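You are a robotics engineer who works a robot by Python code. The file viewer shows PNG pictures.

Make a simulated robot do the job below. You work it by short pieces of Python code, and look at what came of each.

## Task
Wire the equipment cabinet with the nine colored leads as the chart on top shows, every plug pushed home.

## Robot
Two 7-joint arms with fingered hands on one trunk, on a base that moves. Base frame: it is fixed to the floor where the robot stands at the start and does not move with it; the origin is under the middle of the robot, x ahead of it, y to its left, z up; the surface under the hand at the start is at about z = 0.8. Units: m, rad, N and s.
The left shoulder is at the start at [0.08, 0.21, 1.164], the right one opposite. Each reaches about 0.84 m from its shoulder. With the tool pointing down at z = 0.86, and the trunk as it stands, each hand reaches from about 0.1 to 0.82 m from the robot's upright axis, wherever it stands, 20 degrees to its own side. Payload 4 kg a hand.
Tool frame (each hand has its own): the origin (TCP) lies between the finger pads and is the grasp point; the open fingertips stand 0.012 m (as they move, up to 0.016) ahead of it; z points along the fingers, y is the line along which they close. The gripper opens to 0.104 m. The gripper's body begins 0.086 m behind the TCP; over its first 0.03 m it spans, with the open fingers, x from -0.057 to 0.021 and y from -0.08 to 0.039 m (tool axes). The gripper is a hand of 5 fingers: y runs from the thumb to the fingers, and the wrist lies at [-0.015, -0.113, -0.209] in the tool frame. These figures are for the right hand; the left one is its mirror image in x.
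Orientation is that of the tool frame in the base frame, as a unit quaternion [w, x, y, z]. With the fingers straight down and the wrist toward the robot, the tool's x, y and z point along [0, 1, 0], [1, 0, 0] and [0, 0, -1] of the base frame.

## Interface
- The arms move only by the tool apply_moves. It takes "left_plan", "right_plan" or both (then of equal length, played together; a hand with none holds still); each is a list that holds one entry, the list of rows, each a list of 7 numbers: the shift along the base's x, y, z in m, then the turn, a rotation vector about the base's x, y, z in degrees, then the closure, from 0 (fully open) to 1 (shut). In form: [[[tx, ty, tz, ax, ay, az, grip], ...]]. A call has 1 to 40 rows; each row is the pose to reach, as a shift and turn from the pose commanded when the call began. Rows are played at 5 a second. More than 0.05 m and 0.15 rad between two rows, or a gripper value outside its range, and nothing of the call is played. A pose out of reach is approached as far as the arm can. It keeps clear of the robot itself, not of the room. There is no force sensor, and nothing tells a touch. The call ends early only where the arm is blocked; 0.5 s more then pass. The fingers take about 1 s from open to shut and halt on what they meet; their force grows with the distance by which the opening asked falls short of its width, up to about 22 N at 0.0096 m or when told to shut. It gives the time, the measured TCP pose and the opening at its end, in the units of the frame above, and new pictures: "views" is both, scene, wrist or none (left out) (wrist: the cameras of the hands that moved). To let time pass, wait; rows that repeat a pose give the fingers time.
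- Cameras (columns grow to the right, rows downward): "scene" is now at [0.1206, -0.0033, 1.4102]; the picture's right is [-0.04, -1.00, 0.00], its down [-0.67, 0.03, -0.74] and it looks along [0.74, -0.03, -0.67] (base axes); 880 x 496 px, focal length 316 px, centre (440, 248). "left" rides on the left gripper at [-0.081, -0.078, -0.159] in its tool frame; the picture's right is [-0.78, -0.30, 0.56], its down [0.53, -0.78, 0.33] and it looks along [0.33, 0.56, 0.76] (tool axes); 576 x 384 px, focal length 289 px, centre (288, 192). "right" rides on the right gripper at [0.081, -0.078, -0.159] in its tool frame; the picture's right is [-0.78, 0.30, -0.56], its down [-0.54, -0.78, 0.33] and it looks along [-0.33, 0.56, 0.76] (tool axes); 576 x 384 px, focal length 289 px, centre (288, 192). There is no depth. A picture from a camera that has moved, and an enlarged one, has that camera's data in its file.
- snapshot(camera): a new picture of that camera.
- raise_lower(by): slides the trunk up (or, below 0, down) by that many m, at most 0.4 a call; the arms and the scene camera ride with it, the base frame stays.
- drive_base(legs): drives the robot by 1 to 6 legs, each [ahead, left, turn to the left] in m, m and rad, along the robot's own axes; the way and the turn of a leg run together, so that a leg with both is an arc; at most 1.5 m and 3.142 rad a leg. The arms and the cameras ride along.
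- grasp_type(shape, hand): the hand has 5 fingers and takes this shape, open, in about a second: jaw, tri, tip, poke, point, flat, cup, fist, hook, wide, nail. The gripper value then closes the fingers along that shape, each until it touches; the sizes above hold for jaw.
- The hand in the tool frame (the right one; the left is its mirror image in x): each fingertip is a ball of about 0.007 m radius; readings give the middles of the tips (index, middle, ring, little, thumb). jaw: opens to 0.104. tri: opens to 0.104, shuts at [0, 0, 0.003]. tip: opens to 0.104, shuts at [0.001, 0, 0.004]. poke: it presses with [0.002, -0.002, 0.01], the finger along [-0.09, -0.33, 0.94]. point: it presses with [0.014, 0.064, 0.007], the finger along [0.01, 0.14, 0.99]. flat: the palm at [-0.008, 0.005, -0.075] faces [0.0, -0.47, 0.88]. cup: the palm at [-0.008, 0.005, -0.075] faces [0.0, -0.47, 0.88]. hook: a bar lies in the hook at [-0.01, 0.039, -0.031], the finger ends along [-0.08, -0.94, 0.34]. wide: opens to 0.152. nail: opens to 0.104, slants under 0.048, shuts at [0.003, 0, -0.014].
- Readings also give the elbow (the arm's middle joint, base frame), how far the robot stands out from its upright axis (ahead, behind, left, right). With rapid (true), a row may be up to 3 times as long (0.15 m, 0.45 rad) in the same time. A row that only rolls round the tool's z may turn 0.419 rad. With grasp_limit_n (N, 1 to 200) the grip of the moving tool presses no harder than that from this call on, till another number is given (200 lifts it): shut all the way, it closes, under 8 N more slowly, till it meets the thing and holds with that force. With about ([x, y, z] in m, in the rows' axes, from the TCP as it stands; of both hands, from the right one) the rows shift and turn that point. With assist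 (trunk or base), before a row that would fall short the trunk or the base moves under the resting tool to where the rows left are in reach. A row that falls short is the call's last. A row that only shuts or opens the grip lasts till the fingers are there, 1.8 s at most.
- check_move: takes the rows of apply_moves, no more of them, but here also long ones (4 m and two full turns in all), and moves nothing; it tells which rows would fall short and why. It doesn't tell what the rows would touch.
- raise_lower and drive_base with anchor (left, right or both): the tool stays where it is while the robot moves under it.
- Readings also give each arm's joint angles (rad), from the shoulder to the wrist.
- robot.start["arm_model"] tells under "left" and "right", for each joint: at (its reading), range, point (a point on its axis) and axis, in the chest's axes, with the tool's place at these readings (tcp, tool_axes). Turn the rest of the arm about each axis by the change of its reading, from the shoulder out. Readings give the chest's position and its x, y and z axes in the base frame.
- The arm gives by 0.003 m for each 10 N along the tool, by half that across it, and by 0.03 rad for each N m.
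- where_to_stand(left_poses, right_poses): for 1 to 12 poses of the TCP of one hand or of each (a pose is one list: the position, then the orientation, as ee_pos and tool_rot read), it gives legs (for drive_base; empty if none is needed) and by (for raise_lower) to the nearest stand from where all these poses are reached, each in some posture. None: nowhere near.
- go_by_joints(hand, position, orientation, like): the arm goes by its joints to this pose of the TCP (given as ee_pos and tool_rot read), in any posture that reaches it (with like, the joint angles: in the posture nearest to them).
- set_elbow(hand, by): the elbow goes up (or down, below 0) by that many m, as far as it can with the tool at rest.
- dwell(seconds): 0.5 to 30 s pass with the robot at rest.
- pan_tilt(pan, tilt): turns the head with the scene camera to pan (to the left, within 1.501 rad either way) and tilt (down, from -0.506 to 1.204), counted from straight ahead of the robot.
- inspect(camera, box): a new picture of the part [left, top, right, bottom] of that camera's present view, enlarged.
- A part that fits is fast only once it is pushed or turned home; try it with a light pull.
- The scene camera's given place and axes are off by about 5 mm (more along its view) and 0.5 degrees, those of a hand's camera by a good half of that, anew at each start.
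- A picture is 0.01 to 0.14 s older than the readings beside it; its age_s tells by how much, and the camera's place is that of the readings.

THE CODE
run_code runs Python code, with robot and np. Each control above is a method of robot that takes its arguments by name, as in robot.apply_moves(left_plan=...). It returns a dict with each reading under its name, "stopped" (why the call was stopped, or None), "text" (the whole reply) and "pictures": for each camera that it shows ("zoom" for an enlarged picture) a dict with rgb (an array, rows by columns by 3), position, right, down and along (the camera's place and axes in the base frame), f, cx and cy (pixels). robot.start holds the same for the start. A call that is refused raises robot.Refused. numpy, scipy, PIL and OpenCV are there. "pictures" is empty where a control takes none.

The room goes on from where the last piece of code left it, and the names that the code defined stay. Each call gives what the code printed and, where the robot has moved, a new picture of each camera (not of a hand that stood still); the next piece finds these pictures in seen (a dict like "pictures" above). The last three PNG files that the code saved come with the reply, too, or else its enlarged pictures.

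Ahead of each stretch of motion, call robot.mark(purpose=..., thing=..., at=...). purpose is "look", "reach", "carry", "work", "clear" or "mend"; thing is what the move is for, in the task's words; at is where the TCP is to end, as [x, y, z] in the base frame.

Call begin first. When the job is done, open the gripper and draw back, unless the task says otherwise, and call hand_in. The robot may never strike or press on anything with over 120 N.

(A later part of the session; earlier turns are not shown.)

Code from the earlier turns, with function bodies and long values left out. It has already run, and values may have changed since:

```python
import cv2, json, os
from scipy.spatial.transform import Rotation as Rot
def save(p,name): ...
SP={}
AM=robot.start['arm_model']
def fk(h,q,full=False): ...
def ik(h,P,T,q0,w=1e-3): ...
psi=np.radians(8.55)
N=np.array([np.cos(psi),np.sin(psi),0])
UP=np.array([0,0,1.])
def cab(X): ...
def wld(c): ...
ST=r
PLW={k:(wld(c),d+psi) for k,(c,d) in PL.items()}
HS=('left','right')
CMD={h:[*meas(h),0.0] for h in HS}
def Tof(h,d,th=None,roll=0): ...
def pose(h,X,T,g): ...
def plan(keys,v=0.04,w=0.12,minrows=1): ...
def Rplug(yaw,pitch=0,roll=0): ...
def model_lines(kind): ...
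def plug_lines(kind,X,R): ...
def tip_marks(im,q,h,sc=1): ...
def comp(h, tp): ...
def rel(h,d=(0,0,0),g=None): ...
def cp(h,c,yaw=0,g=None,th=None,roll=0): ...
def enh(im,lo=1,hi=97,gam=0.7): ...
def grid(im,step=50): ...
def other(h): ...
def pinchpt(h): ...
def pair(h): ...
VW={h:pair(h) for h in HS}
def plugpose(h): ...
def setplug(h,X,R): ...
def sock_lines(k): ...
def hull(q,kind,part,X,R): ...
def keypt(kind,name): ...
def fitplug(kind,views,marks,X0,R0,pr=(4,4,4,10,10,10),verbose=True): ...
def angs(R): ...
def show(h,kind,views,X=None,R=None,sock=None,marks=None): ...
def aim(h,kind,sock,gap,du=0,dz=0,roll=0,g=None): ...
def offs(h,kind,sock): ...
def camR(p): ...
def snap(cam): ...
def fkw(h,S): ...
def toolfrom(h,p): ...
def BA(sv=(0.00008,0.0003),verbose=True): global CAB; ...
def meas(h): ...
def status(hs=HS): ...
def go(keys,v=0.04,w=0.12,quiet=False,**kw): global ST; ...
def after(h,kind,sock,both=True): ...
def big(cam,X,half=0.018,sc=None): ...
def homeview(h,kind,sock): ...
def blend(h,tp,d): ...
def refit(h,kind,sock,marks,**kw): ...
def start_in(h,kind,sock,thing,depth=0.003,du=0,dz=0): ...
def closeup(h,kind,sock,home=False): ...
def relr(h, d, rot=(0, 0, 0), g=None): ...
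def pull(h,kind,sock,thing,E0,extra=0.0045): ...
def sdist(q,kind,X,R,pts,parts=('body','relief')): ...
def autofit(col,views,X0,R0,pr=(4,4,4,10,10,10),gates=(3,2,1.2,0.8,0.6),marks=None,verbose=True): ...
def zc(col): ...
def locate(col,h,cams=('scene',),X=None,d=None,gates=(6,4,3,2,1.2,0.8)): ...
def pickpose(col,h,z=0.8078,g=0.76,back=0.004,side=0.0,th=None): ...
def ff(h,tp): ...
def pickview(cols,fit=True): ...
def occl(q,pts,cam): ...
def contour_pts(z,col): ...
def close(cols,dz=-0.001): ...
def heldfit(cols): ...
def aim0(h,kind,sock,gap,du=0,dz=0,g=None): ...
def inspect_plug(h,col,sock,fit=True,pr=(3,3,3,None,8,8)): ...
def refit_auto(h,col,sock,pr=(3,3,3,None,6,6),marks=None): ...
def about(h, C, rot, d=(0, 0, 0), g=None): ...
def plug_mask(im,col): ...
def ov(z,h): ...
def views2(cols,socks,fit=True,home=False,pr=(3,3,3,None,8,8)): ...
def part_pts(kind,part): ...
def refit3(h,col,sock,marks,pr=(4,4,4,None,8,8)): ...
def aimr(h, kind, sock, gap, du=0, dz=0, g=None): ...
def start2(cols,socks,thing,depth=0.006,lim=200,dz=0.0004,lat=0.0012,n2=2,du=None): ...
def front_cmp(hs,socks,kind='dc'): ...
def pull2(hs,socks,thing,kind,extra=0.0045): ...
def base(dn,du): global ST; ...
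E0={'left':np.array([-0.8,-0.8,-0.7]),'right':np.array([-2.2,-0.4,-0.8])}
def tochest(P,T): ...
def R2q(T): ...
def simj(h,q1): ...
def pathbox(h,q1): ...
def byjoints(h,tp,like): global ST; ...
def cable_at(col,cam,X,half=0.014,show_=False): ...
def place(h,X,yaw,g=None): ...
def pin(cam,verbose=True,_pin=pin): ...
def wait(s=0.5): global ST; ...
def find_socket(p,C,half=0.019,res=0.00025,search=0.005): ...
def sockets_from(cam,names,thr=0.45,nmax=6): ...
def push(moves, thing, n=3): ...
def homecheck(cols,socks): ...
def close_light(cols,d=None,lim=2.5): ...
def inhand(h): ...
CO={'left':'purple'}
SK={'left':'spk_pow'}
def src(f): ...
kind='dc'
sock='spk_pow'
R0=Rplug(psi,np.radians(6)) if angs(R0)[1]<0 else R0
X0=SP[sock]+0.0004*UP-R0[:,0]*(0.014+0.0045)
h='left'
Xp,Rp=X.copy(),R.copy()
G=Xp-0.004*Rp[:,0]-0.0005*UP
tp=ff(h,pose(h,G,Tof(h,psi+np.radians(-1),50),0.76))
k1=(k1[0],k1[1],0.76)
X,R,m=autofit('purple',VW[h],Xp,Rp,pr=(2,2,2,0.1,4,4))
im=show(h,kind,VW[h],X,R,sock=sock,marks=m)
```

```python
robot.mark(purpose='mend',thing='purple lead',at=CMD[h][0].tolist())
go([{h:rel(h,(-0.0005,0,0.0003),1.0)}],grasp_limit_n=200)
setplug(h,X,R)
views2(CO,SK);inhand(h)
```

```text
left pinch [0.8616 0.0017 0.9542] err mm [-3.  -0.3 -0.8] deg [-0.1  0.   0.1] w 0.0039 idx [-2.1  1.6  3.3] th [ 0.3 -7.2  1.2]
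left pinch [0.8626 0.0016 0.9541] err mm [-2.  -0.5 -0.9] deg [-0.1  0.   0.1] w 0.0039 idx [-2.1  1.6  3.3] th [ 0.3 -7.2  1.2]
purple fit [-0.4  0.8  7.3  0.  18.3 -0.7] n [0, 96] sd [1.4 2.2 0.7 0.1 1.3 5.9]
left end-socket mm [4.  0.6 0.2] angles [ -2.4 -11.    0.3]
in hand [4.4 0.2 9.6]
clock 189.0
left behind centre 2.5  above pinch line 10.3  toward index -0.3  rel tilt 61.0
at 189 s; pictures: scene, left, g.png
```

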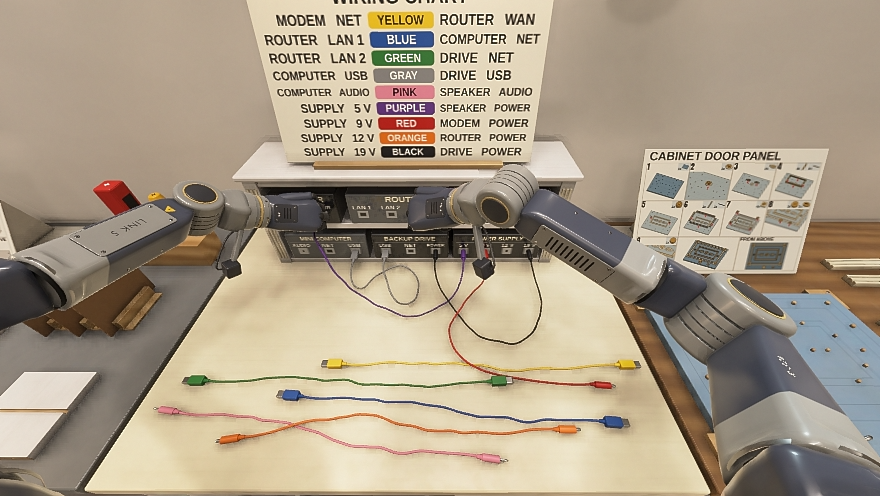

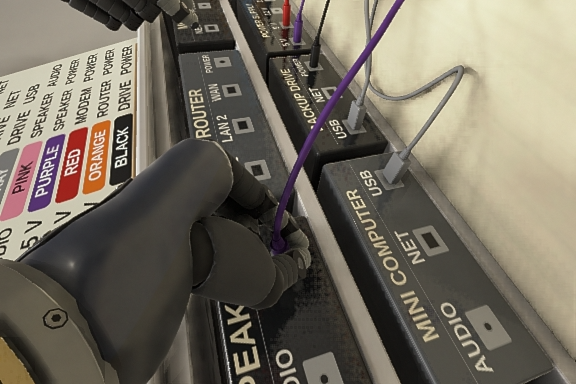

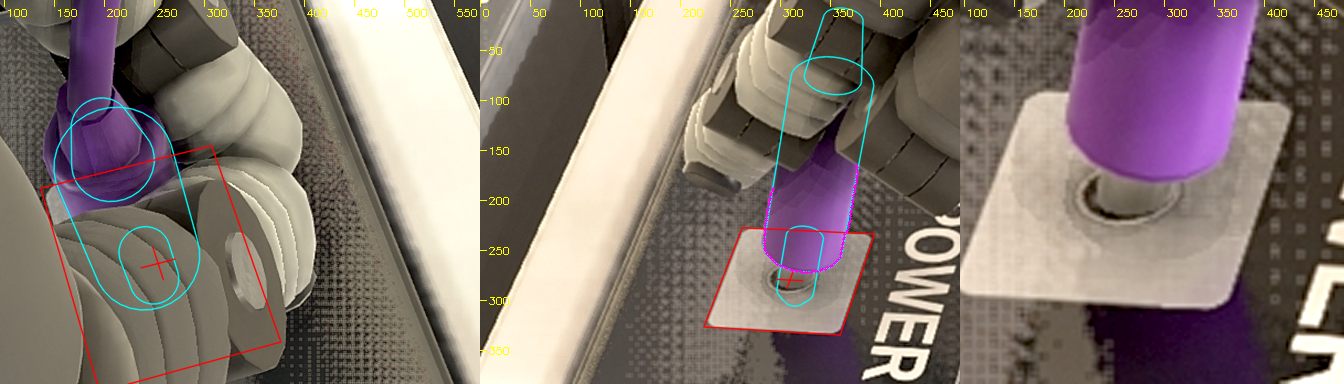

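```python
tp=rel(h,(0,0,0.0015),0.78)
robot.mark(purpose='mend',thing='purple lead',at=tp[0].tolist())
go([{h:tp,'n':2}])
for c in HS: pin(c,False)
status([h])
VW[h]=[big(h,Xp,0.024),big(other(h),Xp,0.028)]
X,R,m=autofit('purple',VW[h],Xp+0.001*UP,Rplug(psi,np.radians(7)),pr=(2,2,3,0.1,8,4))
setplug(h,X,R);offs(h,kind,sock);inhand(h);print(cab(X))
im=show(h,kind,VW[h],X,R,sock=sock,marks=m);save(im,'g.png')
```

```text
left pinch [0.8604 0.0015 0.9561] err mm [-4.2 -0.5 -0.4] deg [0.1 0.  0.1] w 0.0237 idx [-0.6 19.5  3.8] th [ -0.5 -19.1   3. ]
left pinch [0.862  0.0016 0.9567] err mm [-2.6 -0.4  0.2] deg [-0.   0.   0.2] w 0.0237 idx [-0.6 19.5  3.8] th [ -0.5 -19.1   3. ]
purple fit [-1.9 -1.   0.5 -0.   0.2  0.2] n [109, 78] sd [0.1 0.2 0.1 0.1 0.5 0.8]
left end-socket mm [2.8 0.3 0.5] angles [ 0.2  6.8 -0. ]
left behind centre 3.5  above pinch line -0.3  toward index 1.2  rel tilt 43.1
[0.8656 0.0004 0.9568]
at 191 s; pictures: scene, left, g.png
```

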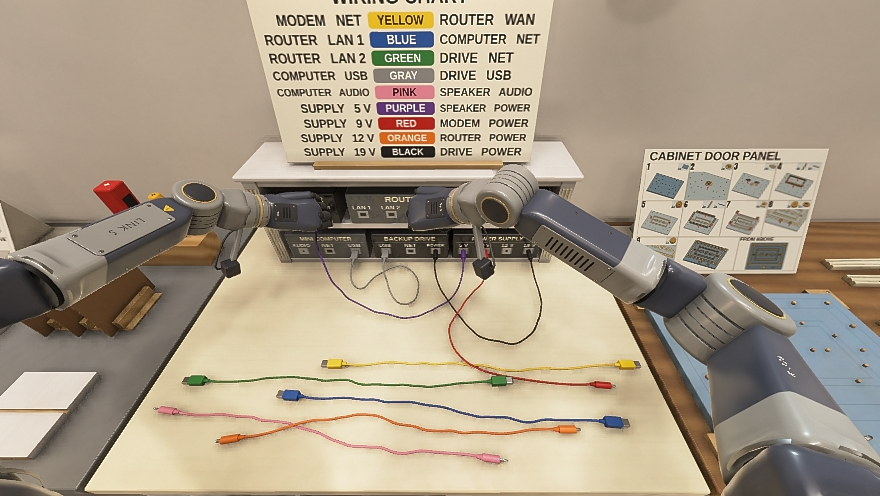

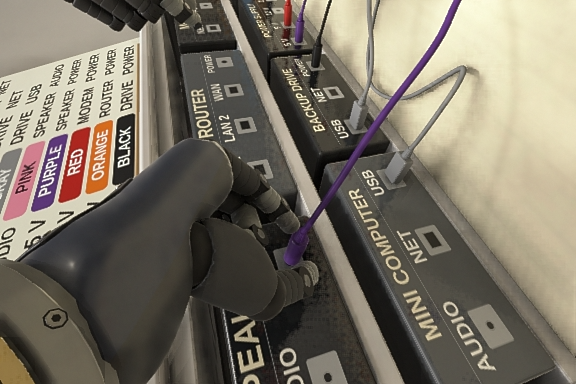

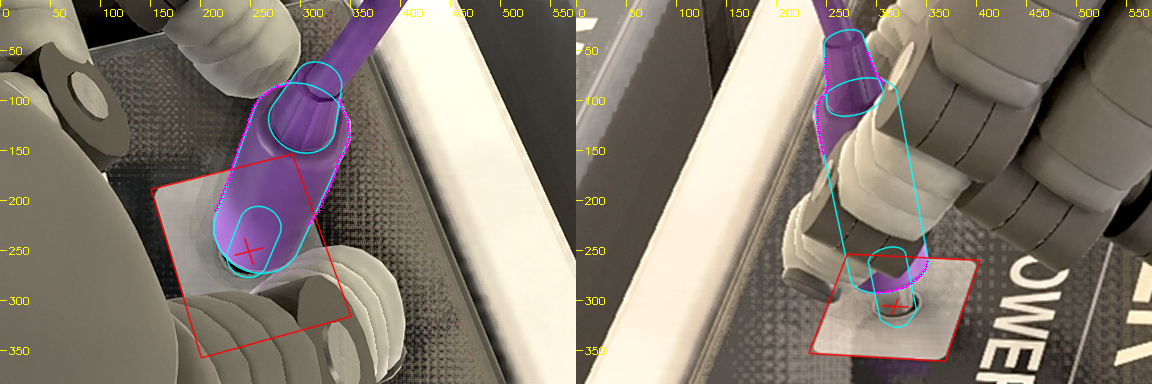

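```python
a=(0,-0.0013,-0.0002)
keys=[{h:rel(h,a,0.82),'n':1},{h:rel(h,a,1.0),'n':1},{h:rel(h,(0.003,-0.001,0.0022),1.0),'n':1},{h:rel(h,(0.014,0.0015,0.0026),1.0),'n':3}]
robot.mark(purpose='work',thing='purple lead',at=keys[-1][h][0].tolist())
go(keys,grasp_limit_n=200,quiet=True)
for c in HS: pin(c,False)
status([h])
setplug(h,SP[sock]+0.0003*UP-0.0145*N,Rplug(psi))
homecheck(CO,SK);inhand(h)
```

```text
left pinch [0.8711 0.0005 0.9586] err mm [-7.5 -3.  -0.5] deg [-0.2  0.5 -0.4] w 0.0075 idx [-1.2  8.9  4.4] th [ -2.1 -10.4   2. ]
purple fit [ 0.7  0.4 -0.3  0.  -1.3  0.2] n [58, 84] sd [0.2 0.2 0.1 0.1 0.5 1.2]
left end-socket mm [9.2 0.5 0.5] angles [ 0.2  1.3 -0. ]
in hand [0.7 0.1 0.5]
left behind centre 0.7  above pinch line 0.5  toward index -0.1  rel tilt 48.2
at 193 s; pictures: scene, left, g.png
```

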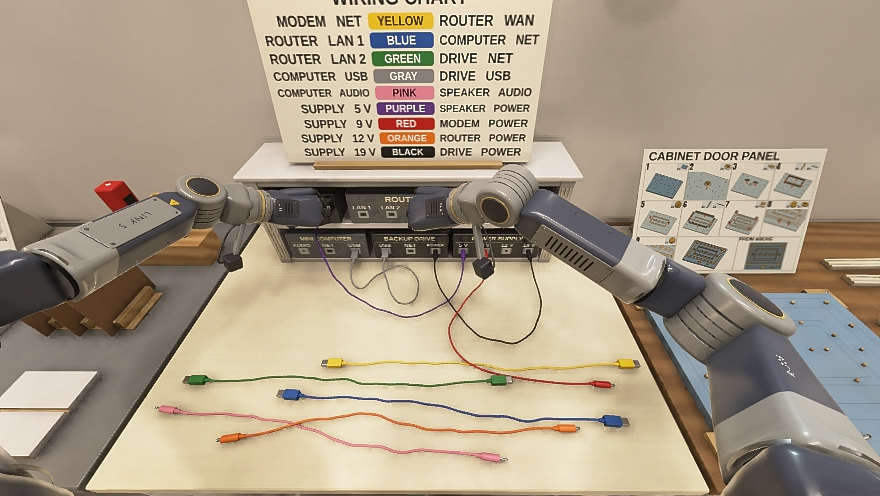

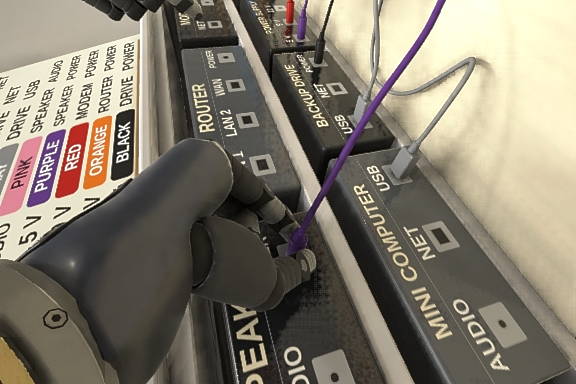

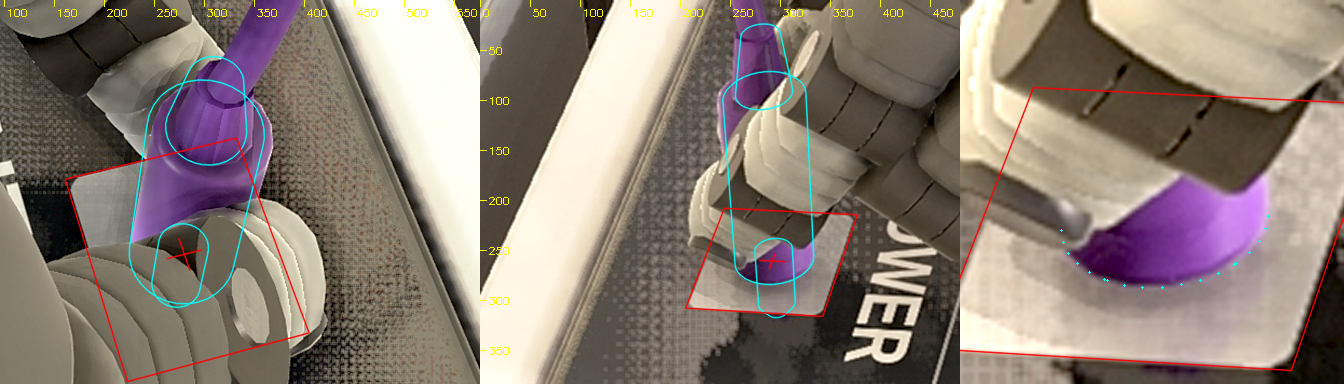

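```python
pull2([h],SK,'purple lead','dc')
homecheck(CO,SK)
```

```text
left pinch [0.869  0.0006 0.9586] err mm [ 0.9 -0.3 -0.5] deg [-0.   0.1  0.2] w 0.0067 idx [-1.2  8.9  4.4] th [  0.4 -11.2   2.3]
purple fit [ 1.8 -0.1  0.7  0.   1.7 -1.4] n [65, 80] sd [0.3 0.2 0.1 0.1 0.4 1.3]
left end-socket mm [8.9 0.2 0.7] angles [-0.5 -0.1  0.2]
in hand [ 2.5 -0.   1.3]
at 194 s; pictures: scene, g.png
```

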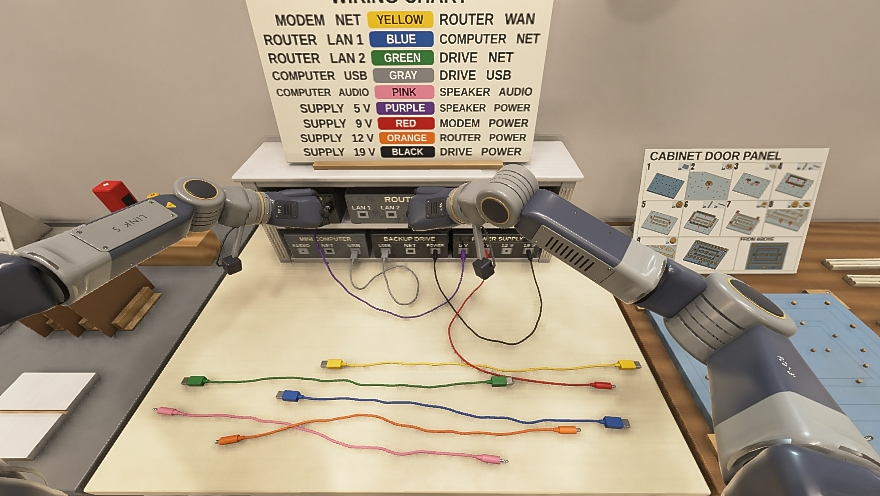

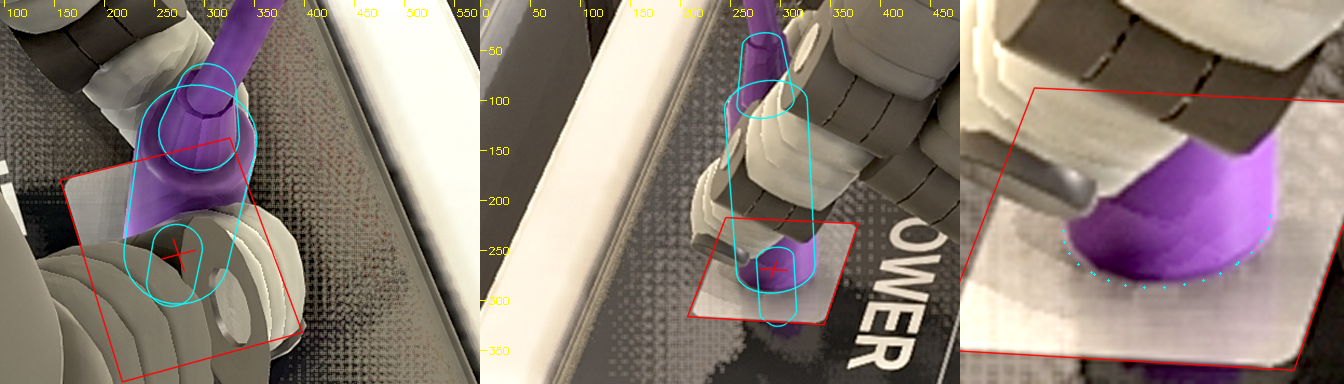

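```python
import linecache
ks=[k for k in linecache.cache if not k.startswith('/')]
print(len(ks),ks[:3],ks[-3:])
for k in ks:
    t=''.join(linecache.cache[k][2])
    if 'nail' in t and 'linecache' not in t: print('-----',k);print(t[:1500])
```

```text
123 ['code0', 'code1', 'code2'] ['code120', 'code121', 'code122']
at 194 s; pictures: none, as the robot has not moved
```

```python
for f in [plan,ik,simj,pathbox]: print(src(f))
pin('scene')
a=[locate('orange',h_) for h_ in HS];save(np.hstack(a),'g.png')
print([ST[h_+'_joint angles'] for h_ in HS])
print([[j['range'] for j in robot.start['arm_model'][h_]['joints']] if 'joints' in robot.start['arm_model'][h_] else robot.start['arm_model'][h_].keys() for h_ in HS])
```

```text
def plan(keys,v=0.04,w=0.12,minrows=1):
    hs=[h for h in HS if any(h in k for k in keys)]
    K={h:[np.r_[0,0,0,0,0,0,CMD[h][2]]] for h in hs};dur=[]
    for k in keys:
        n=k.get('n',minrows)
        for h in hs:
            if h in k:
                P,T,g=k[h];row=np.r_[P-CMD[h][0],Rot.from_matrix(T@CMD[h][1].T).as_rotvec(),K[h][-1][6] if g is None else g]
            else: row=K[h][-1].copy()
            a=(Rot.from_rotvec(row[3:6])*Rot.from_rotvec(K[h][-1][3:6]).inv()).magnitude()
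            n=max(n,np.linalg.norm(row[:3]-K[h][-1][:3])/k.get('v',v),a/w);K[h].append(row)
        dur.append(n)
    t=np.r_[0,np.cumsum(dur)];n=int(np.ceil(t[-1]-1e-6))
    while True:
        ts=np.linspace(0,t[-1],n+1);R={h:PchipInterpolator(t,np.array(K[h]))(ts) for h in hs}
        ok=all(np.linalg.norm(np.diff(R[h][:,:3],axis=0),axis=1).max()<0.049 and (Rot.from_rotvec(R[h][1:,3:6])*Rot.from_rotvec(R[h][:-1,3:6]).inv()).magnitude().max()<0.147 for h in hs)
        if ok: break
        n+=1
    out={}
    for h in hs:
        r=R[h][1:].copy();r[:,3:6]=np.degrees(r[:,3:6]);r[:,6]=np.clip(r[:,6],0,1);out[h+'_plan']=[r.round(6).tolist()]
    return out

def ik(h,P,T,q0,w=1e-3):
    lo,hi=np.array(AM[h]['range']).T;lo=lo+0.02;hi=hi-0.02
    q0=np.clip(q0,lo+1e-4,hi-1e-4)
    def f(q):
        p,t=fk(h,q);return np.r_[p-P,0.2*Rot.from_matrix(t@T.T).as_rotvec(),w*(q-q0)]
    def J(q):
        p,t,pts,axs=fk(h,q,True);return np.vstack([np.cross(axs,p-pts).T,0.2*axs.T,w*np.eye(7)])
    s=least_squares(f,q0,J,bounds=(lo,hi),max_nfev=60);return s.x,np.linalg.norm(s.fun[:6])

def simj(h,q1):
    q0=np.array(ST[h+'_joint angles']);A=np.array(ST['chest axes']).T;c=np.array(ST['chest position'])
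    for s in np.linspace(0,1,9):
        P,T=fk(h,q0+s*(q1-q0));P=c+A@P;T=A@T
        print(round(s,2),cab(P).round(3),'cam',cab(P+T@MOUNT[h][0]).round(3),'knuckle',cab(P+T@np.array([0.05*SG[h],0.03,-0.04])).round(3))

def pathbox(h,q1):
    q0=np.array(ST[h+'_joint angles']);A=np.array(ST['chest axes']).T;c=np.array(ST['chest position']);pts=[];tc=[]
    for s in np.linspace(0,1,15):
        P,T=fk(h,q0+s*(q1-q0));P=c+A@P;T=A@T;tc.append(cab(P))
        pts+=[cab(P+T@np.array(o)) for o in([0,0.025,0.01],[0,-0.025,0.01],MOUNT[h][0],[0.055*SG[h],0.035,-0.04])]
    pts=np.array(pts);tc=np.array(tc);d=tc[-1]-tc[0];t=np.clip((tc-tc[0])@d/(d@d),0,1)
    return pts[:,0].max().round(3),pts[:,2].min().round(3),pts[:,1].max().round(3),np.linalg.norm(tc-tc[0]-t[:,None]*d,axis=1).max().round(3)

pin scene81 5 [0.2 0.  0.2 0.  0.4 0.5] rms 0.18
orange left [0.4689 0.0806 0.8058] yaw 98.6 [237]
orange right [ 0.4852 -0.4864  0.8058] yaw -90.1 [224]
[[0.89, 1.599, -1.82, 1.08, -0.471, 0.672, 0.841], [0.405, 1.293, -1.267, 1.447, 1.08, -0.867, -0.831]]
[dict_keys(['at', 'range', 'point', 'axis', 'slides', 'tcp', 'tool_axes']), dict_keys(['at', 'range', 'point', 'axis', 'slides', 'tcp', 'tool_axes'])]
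at 194 s; pictures: g.png
```

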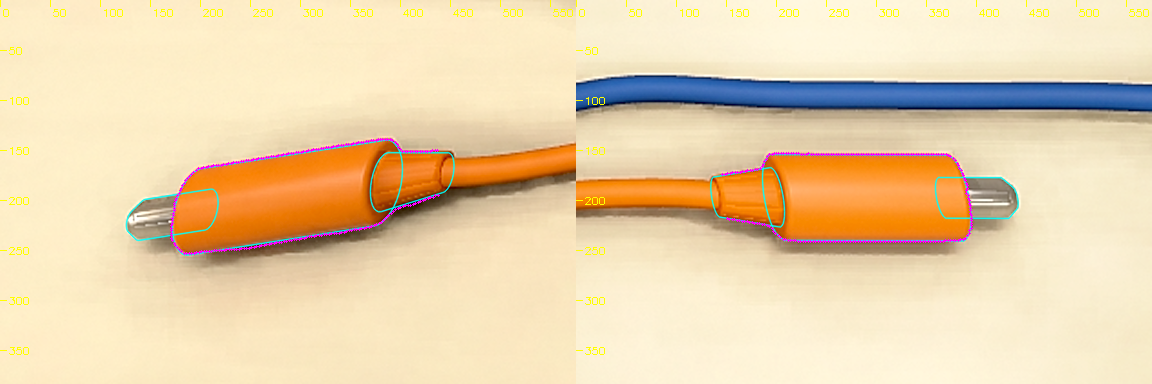

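```python
cable_at('blue','scene',wld([0.505,-0.487,0]));cable_at('pink','scene',wld([0.49,0.08,0]));cable_at('pink','scene',wld([0.49,0.11,0]));cable_at('blue','scene',wld([0.505,-0.46,0]))
def bpos(): return cab(np.r_[ST['robot x, y, heading'][:2],0])
def simpath(h,keys,shift,q0=None,n=8):
    # follow keys by local ik, with the base shifted by (dn,du)
    q=np.array(ST[h+'_joint angles']) if q0 is None else q0;A=np.array(ST['chest axes']).T;c=np.array(ST['chest position'])+wld([shift[0],shift[1],0]);lo,hi=np.array(AM[h]['range']).T
    P0,T0=fk(h,q);P0=c+A@P0;T0=A@T0;worst=0
    for k in keys:
        rv=Rot.from_matrix(k[1]@T0.T).as_rotvec()
        for s in np.linspace(0,1,n+1)[1:]:
            q,e=ik(h,A.T@(P0+s*(k[0]-P0)-c),A.T@Rot.from_rotvec(s*rv).as_matrix()@T0,q);worst=max(worst,e)
        P0,T0=k[0],k[1]
    return q.round(2),round(worst,4),np.minimum(q-lo,hi-q).min().round(2)
b=bpos();print(b,AM['left']['range'],AM['right']['range'])
for bn in(0.0,0.04,0.08,0.12):
    for h_ in HS: print(bn,h_,simpath(h_,[pickpose('orange',h_)],(bn-b[0],-0.20-b[1])))
def stand(l,r):
    f=lambda tp:[float(x) for x in tp[0]]+list(R2q(tp[1]))
    return robot.where_to_stand(left_poses=[f(t) for t in l],right_poses=[f(t) for t in r])['text']
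print(stand([pickpose('orange','left')],[pickpose('orange','right')]))
```

```text
blue scene cord at [ 0.5011 -0.487   0.802 ] yaw 89.5
pink scene cord at [0.5055 0.0794 0.802 ] yaw 87.8
pink scene cord at [0.508  0.1084 0.802 ] yaw 84.8
blue scene cord at [ 0.5016 -0.46    0.802 ] yaw 90.6
[ 0.1746 -0.2795  0.    ] [[-1.8675, 1.8675], [-1.15192, 2.16421], [-2.56563, 2.56563], [0.03491, 2.56563], [-2.86234, 2.86234], [-2.00713, 2.00713], [-3.00197, 3.00197]] [[-1.8675, 1.8675], [-1.15192, 2.16421], [-2.56563, 2.56563], [0.03491, 2.56563], [-2.86234, 2.86234], [-2.00713, 2.00713], [-3.00197, 3.00197]]
0.0 left (array([ 0.41,  1.43, -2.24,  1.66,  0.63, -1.73,  1.4 ]), np.float64(0.0), np.float64(0.28))
0.0 right (array([ 0.93,  0.59, -1.65,  1.73, -0.44, -1.64,  0.41]), np.float64(0.0), np.float64(0.36))
0.04 left (array([ 0.47,  1.36, -2.23,  1.79,  0.55, -1.85,  1.43]), np.float64(0.0), np.float64(0.16))
0.04 right (array([ 1.1 ,  0.59, -1.86,  1.86, -0.48, -1.7 ,  0.45]), np.float64(0.0), np.float64(0.3))
0.08 left (array([ 0.54,  1.27, -2.23,  1.9 ,  0.45, -1.97,  1.45]), np.float64(0.0), np.float64(0.03))
0.08 right (array([ 1.23,  0.63, -2.08,  1.97, -0.49, -1.78,  0.54]), np.float64(0.0), np.float64(0.23))
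0.12 left (array([ 0.44,  1.34, -2.36,  2.  ,  0.6 , -1.99,  1.7 ]), np.float64(0.0), np.float64(0.02))
0.12 right (array([ 1.31,  0.69, -2.28,  2.07, -0.5 , -1.86,  0.65]), np.float64(0.0), np.float64(0.15))
legs: []
by: 0.0
at 194 s; pictures: scene, 2602_zoom.png, 2604_zoom.png, 2606_zoom.png
```

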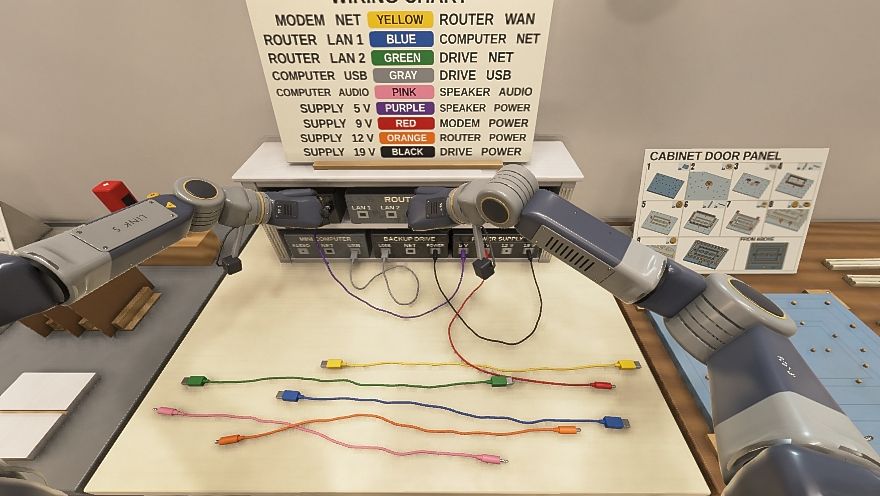

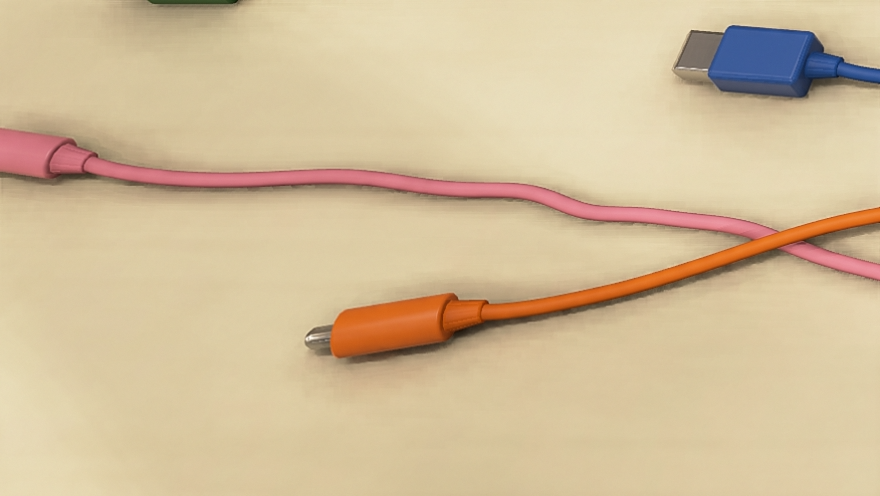

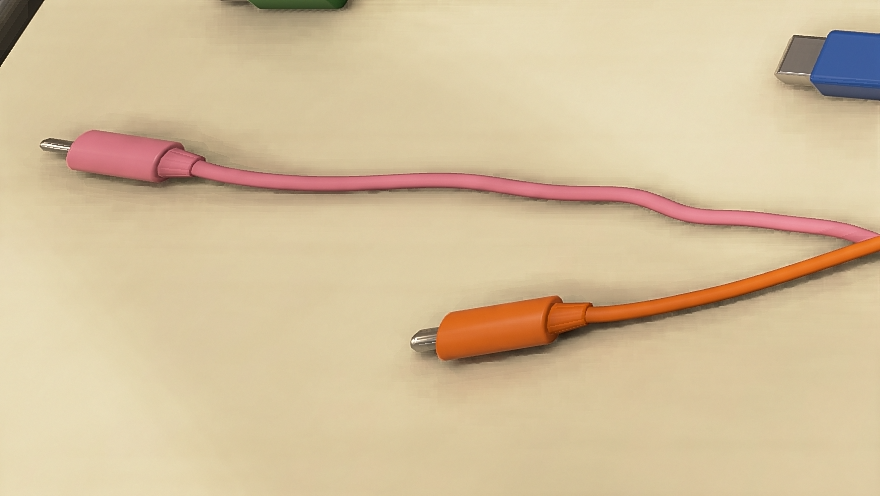

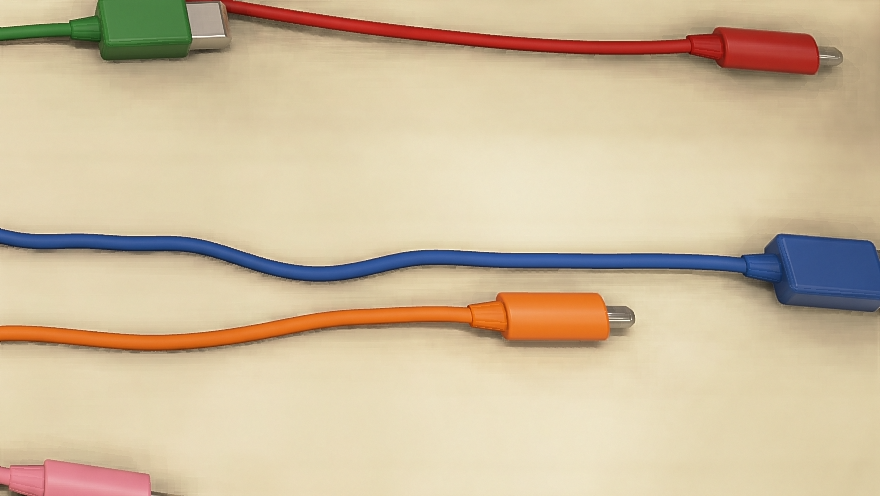

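```python
h='left'
robot.mark(purpose='clear',thing='purple lead',at=rel(h,(-0.02,0,0.035))[0].tolist())
go([{h:rel(h,(0.0015,0,0),0.74)}],quiet=True)
go([{h:rel(h,(-0.02,0,0.035),0.76),'n':2}],quiet=True)
pin('right',False);z1=front_cmp(['left'],SK,'dc');z2=show('left','dc',[big('right',SP['spk_pow']-0.014*N,0.026)],SP['spk_pow']+0.0003*UP-0.014*N,Rplug(psi),sock='spk_pow')
robot.mark(purpose='reach',thing='orange lead',at=pickpose('orange','left')[0].tolist())
b=bpos();base(0.02-b[0],-0.195-b[1])
save(np.hstack([z1,z2]),'g.png')
```

```text
base [ 0.0239 -0.195   0.    ] 0.8
at 198 s; pictures: scene, right, left, g.png
```

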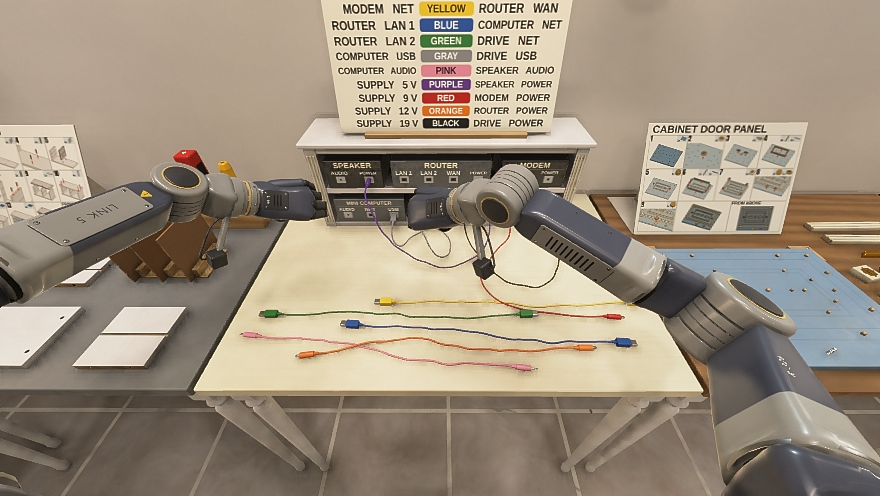

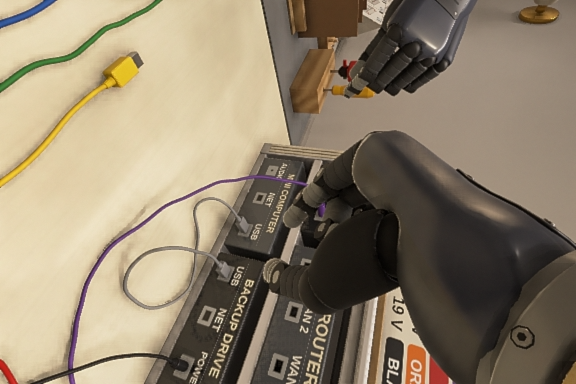

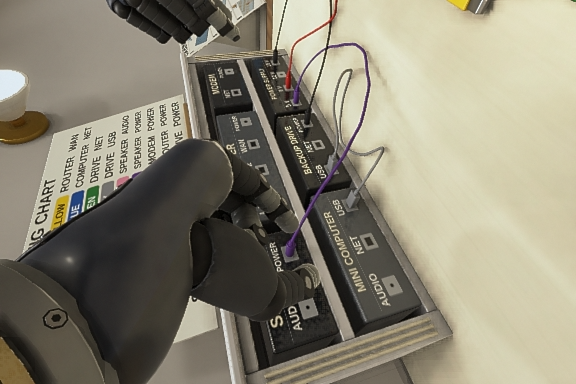

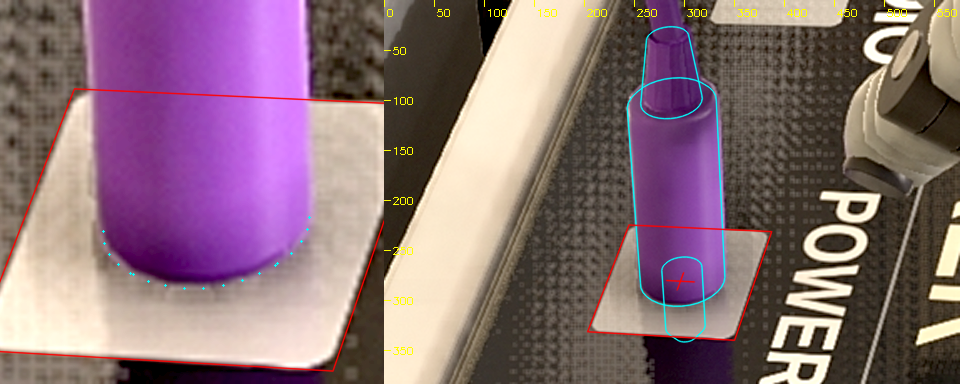

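```python
pl=pickpose('orange','left',g=0.81);pr=pickpose('orange','right',g=0.81,side=-0.006)
hl=blend('left',pl,(0,0,0.032));hr=blend('right',pr,(0,0,0.032))
keys=[{'left':cp('left',(0.56,0.10,0.91),55,0.79),'right':cp('right',(0.57,-0.36,0.91),-50,0.79)},{'left':hl,'right':hr}]
for h_ in HS: print(simpath(h_,[k[h_] for k in keys],(0,0)))
robot.mark(purpose='reach',thing='orange lead',at=hl[0].tolist())
go(keys,v=0.045,quiet=True,grasp_limit_n=2.5)
for c in HS: pin(c)
status();print([ST[h_+'_joint angles'] for h_ in HS])
a=[locate('orange',h_,(h_,)) for h_ in HS];save(np.hstack(a),'g.png')
```

```text
(array([ 0.36,  1.6 , -2.3 ,  1.8 ,  0.8 , -1.72,  1.51]), np.float64(0.0), np.float64(0.26))
(array([ 1.  ,  0.61, -1.7 ,  1.89, -0.43, -1.75,  0.36]), np.float64(0.0), np.float64(0.25))
NOT MOVED left hand would fall short: row 8, 9, 10, 11, 12, 13, 14, 15 (row 8: joint 5, 7 at its end (1 is at the shoulder); short by 0.008 m and 0.052 rad; another posture of the arm reaches the last pose; with assist the robot looks for a place from which the rows are in reach)
left fingertips at the last pose, as now bent (base frame): [[0.47, 0.146, 0.84], [0.457, 0.107, 0.88], [0.453, 0.11, 0.898], [0.451, 0.112, 0.91], [0.432, 0.134, 0.841]]
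right fingertips at the last pose, as now bent (base frame): [[0.56, -0.411, 0.841], [0.532, -0.382, 0.88], [0.53, -0.386, 0.897], [0.529, -0.388, 0.911], [0.521, -0.416, 0.841]]
Traceback (most recent call last):
  File "code127", line 7, in <module>
    go(keys,v=0.045,quiet=True,grasp_limit_n=2.5)
    ~~^^^^^^^^^^^^^^^^^^^^^^^^^^^^^^^^^^^^^^^^^^^
  File "code32", line 15, in go
    if not c.startswith('every row is in reach') and not kw.pop('force',False): print('NOT MOVED',c);raise RuntimeError('reach')
                                                                                                     ^^^^^^^^^^^^^^^^^^^^^^^^^^^
RuntimeError: reach
at 198 s; pictures: scene
```

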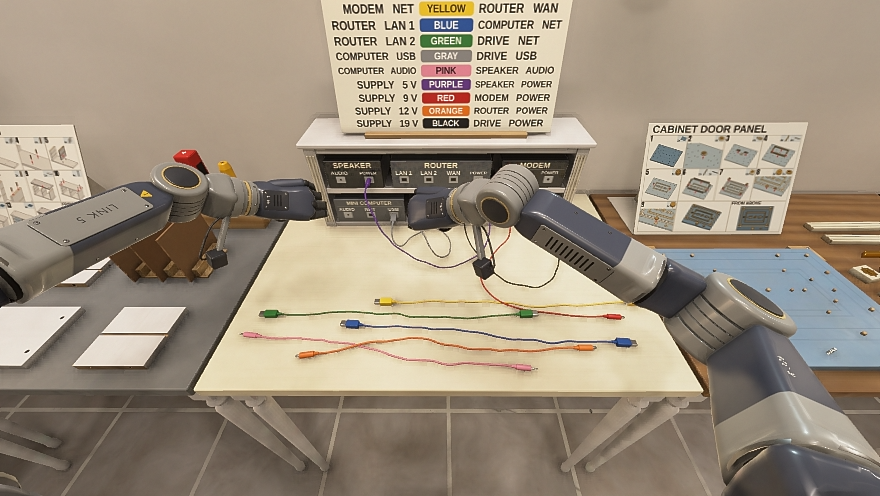

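```python
def chk(keys,v=0.045,w=0.12):
    t=robot.check_move(**plan(keys,v,w))['text'];return 'OK' if t.startswith('every row is in reach') else t.split('\n')[0][:150]
print([ST[h_+'_joint angles'] for h_ in HS])
for th in(30,40,50,60):
  for z in(0.88,0.95,1.0):
    for yaw,(n_,u_) in((35,(0.6,0.08)),(55,(0.58,0.10))):
        print(th,z,yaw,chk([{'left':cp('left',(n_,u_,z),yaw,0.79,th)},{'left':hl}]))
save(np.zeros((2,2,3),np.uint8),'g.png')
```

```text
[[0.956, 1.688, -1.81, 1.19, -0.461, 0.667, 0.908], [0.405, 1.293, -1.267, 1.445, 1.08, -0.867, -0.833]]
30 0.88 35 left hand would fall short: row 11, 12, 13, 14, 15, 16 (row 11: joint 5, 7 at its end (1 is at the shoulder); short by 0.009 m and 0.07 rad; another p
30 0.88 55 left hand would fall short: row 11, 12, 13, 14, 15, 16 (row 11: joint 5, 7 at its end (1 is at the shoulder); short by 0.006 m and 0.035 rad; another 
30 0.95 35 left hand would fall short: row 12, 13, 14, 15, 16 (row 12: joint 5, 7 at its end (1 is at the shoulder); short by 0.019 m and 0.14 rad; another postu
30 0.95 55 left hand would fall short: row 12, 13, 14, 15, 16 (row 12: joint 5, 7 at its end (1 is at the shoulder); short by 0.016 m and 0.087 rad; another post
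30 1.0 35 left hand would fall short: row 12, 13, 14, 15, 16 (row 12: joint 5, 7 at its end (1 is at the shoulder); short by 0.015 m and 0.087 rad; another post
30 1.0 55 left hand would fall short: row 12, 13, 14, 15, 16 (row 12: joint 5, 7 at its end (1 is at the shoulder); short by 0.009 m and 0.035 rad; another post
40 0.88 35 left hand would fall short: row 9, 10, 11, 12, 13, 14, 15 (row 9: joint 5, 7 at its end (1 is at the shoulder); short by 0.013 m and 0.105 rad; anothe
40 0.88 55 left hand would fall short: row 10, 11, 12, 13, 14, 15 (row 10: joint 5, 7 at its end (1 is at the shoulder); short by 0.019 m and 0.122 rad; another 
40 0.95 35 left hand would fall short: row 10, 11, 12, 13, 14, 15 (row 10: joint 5, 7 at its end (1 is at the shoulder); short by 0.019 m and 0.122 rad; another 
40 0.95 55 left hand would fall short: row 10, 11, 12, 13, 14, 15 (row 10: joint 5, 7 at its end (1 is at the shoulder); short by 0.006 m and 0.035 rad; another 
40 1.0 35 left hand would fall short: row 10, 11, 12, 13, 14, 15 (row 10: joint 5, 7 at its end (1 is at the shoulder); short by 0.007 m and 0.035 rad; another 
40 1.0 55 left hand would fall short: row 11, 12, 13, 14, 15 (row 11: joint 5, 7 at its end (1 is at the shoulder); short by 0.018 m and 0.087 rad; another post
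50 0.88 35 left hand would fall short: row 7, 8, 9, 10, 11, 12, 13, 14, 15 (row 7: joint 5 at its end (1 is at the shoulder); short by 0.011 m and 0.07 rad; anot
50 0.88 55 left hand would fall short: row 8, 9, 10, 11, 12, 13, 14, 15 (row 8: joint 5, 7 at its end (1 is at the shoulder); short by 0.016 m and 0.105 rad; ano
50 0.95 35 left hand would fall short: row 8, 9, 10, 11, 12, 13, 14, 15 (row 8: joint 5, 7 at its end (1 is at the shoulder); short by 0.01 m and 0.07 rad; anoth
50 0.95 55 left hand would fall short: row 9, 10, 11, 12, 13, 14, 15 (row 9: joint 5, 7 at its end (1 is at the shoulder); short by 0.01 m and 0.07 rad; another 
50 1.0 35 left hand would fall short: row 9, 10, 11, 12, 13, 14, 15 (row 9: joint 5, 7 at its end (1 is at the shoulder); short by 0.01 m and 0.052 rad; another
50 1.0 55 left hand would fall short: row 10, 11, 12, 13, 14, 15 (row 10: joint 5, 7 at its end (1 is at the shoulder); short by 0.014 m and 0.087 rad; another 
60 0.88 35 OK
60 0.88 55 left hand would fall short: row 6, 7, 8, 9, 10, 11, 12, 13, 14, 15 (row 6: joint 5 at its end (1 is at the shoulder); short by 0.003 m and 0.017 rad; 
60 0.95 35 left hand would fall short: row 7, 8, 9, 10, 11, 12, 13, 14, 15 (row 7: joint 5 at its end (1 is at the shoulder); short by 0.019 m and 0.122 rad; ano
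60 0.95 55 left hand would fall short: row 7, 8, 9, 10, 11, 12, 13, 14, 15 (row 7: joint 5, 7 at its end (1 is at the shoulder); short by 0.008 m and 0.052 rad; 
60 1.0 35 left hand would fall short: row 8, 9, 10, 11, 12, 13, 14, 15 (row 8: joint 5, 7 at its end (1 is at the shoulder); short by 0.018 m and 0.122 rad; ano
60 1.0 55 left hand would fall short: row 8, 9, 10, 11, 12, 13, 14, 15 (row 8: joint 5, 7 at its end (1 is at the shoulder); short by 0.007 m and 0.052 rad; ano
at 198 s; pictures: scene
```

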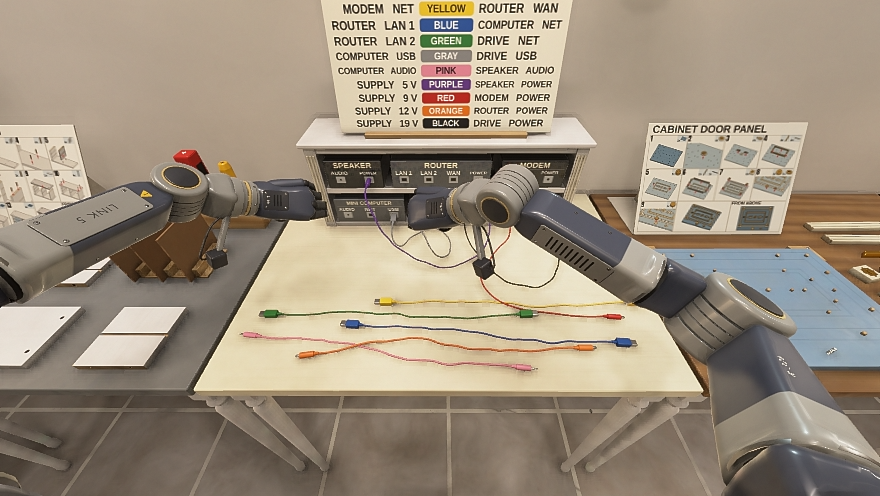

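```python
for th in(55,60,65):
  for z in(0.865,0.88,0.90):
    print(th,z,[chk([{'left':cp('left',(n_,u_,z),yaw,0.79,th)},{'left':hl}])[:2] for yaw,(n_,u_) in((15,(0.6,0.08)),(25,(0.6,0.08)),(35,(0.6,0.08)),(25,(0.57,0.08)),(35,(0.57,0.08)),(45,(0.57,0.08)))])
save(np.zeros((2,2,3),np.uint8),'g.png')
```

```text
55 0.865 ['OK', 'OK', 'OK', 'OK', 'OK', 'le']
55 0.88 ['OK', 'OK', 'OK', 'OK', 'OK', 'le']
55 0.9 ['OK', 'OK', 'le', 'OK', 'le', 'le']
60 0.865 ['OK', 'OK', 'OK', 'OK', 'OK', 'OK']
60 0.88 ['OK', 'OK', 'OK', 'OK', 'OK', 'le']
60 0.9 ['OK', 'OK', 'OK', 'OK', 'OK', 'le']
65 0.865 ['OK', 'OK', 'OK', 'OK', 'OK', 'OK']
65 0.88 ['OK', 'OK', 'OK', 'OK', 'OK', 'OK']
65 0.9 ['OK', 'OK', 'OK', 'OK', 'OK', 'le']
at 198 s; pictures: scene
```

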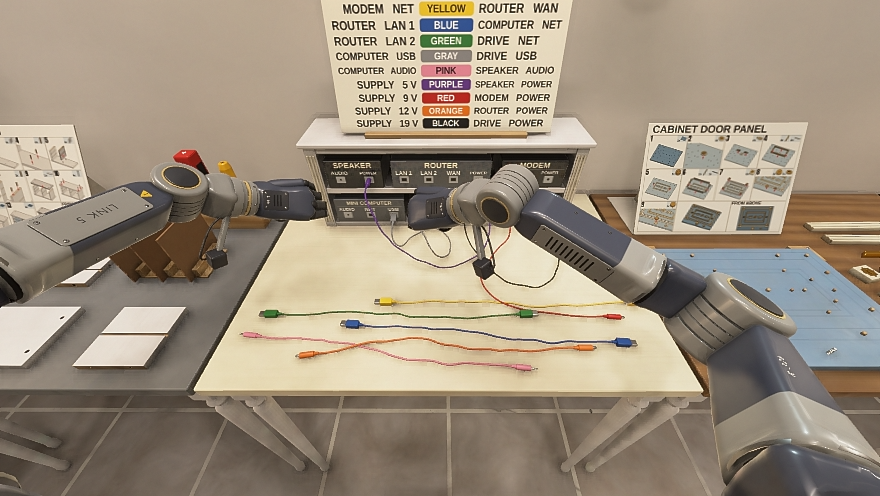

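```python
keys=[{'left':cp('left',(0.585,0.085,0.88),25,0.79,57),'right':cp('right',(0.58,-0.30,0.915),-35,0.79,48)},{'left':hl,'right':hr}]
robot.mark(purpose='reach',thing='orange lead',at=hl[0].tolist())
go(keys,v=0.045,quiet=True,grasp_limit_n=2.5)
print([ST[h_+'_joint angles'] for h_ in HS])
for c in HS: pin(c)
status()
a=[locate('orange',h_,(h_,)) for h_ in HS];save(np.hstack(a),'g.png')
```

```text
[[0.661, 1.08, -1.888, 1.813, 0.14, -2.011, 0.963], [1.026, 0.59, -1.71, 1.908, -0.456, -1.745, 0.34]]
pin left85 no sockets
pin right85 no sockets
left pinch [0.4665 0.0763 0.8413] err mm [-3.  -0.3  1.5] deg [ 0.2  0.1 -0.2] w 0.0203 idx [ 0.4 17.9  4.3] th [  0.2 -18.2   3.1]
right pinch [ 0.4785 -0.4846  0.8406] err mm [-0.7 -2.2  0.8] deg [ 0.2 -0.1 -0.2] w 0.021 idx [-0.2 17.   4.4] th [ -0.1 -18.8   3.3]
orange left [0.4687 0.0775 0.8062] yaw 98.0 [110]
orange right [ 0.4865 -0.4853  0.8064] yaw -90.4 [111]
at 202 s; pictures: scene, right, left, g.png
```

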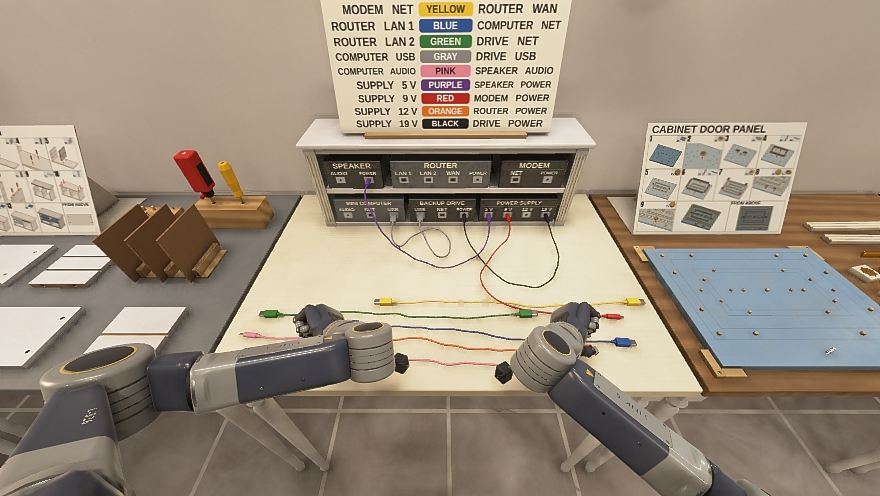

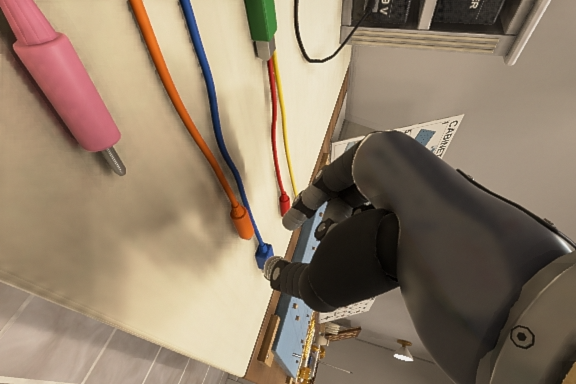

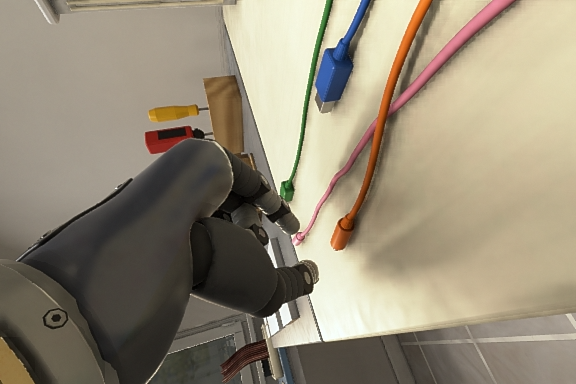

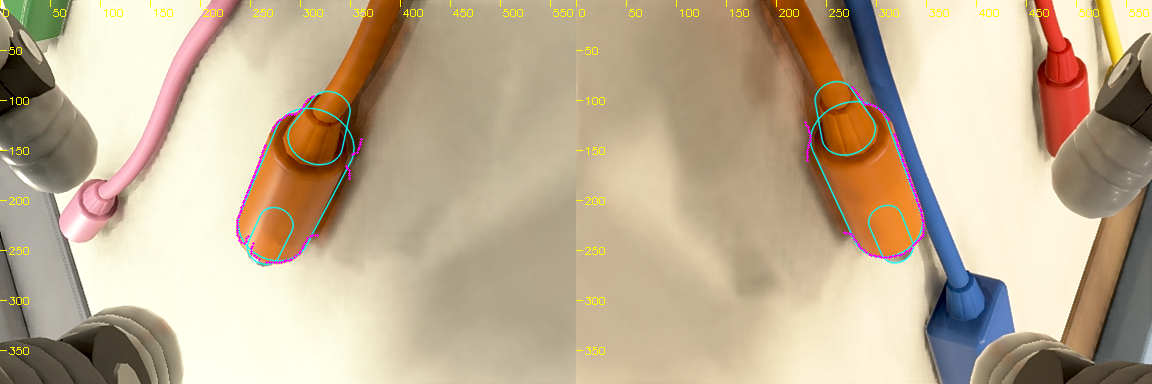

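```python
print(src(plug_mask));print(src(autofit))
z=big('left',PLW['orange','left'][0],0.03);hsv=cv2.cvtColor(z['rgb'],cv2.COLOR_RGB2HSV)
print(hsv[170,255:370:4].T)
save(z['rgb'],'g.png')
```

```text
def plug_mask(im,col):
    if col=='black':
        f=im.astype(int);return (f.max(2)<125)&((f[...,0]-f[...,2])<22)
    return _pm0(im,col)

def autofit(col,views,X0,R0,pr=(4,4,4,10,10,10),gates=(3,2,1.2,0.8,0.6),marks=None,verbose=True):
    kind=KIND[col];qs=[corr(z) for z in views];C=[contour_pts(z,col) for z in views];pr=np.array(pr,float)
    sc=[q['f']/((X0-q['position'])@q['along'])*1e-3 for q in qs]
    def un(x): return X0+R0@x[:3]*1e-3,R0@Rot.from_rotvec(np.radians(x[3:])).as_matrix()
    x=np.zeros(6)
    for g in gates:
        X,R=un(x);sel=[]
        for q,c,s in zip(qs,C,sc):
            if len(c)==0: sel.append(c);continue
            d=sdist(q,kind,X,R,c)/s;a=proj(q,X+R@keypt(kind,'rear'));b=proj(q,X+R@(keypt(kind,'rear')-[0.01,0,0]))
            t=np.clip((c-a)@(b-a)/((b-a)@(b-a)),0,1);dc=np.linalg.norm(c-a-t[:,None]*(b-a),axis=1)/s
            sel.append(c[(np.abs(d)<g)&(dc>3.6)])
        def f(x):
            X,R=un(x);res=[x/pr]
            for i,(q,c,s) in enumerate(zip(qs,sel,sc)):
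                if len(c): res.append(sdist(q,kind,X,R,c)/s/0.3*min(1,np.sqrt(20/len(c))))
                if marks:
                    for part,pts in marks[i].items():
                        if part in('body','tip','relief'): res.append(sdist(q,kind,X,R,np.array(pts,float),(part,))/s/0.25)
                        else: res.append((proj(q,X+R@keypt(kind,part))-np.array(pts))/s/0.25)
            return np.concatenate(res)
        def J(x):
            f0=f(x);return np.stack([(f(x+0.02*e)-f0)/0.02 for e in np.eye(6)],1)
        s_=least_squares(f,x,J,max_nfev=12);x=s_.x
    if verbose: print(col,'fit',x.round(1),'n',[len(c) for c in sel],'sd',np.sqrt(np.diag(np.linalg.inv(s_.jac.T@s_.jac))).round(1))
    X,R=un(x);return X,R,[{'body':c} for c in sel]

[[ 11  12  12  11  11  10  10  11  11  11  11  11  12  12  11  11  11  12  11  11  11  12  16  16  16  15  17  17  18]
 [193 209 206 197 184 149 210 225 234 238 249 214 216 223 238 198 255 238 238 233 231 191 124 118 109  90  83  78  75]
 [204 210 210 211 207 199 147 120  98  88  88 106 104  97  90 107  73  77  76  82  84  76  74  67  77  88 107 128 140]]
at 202 s; pictures: g.png
```

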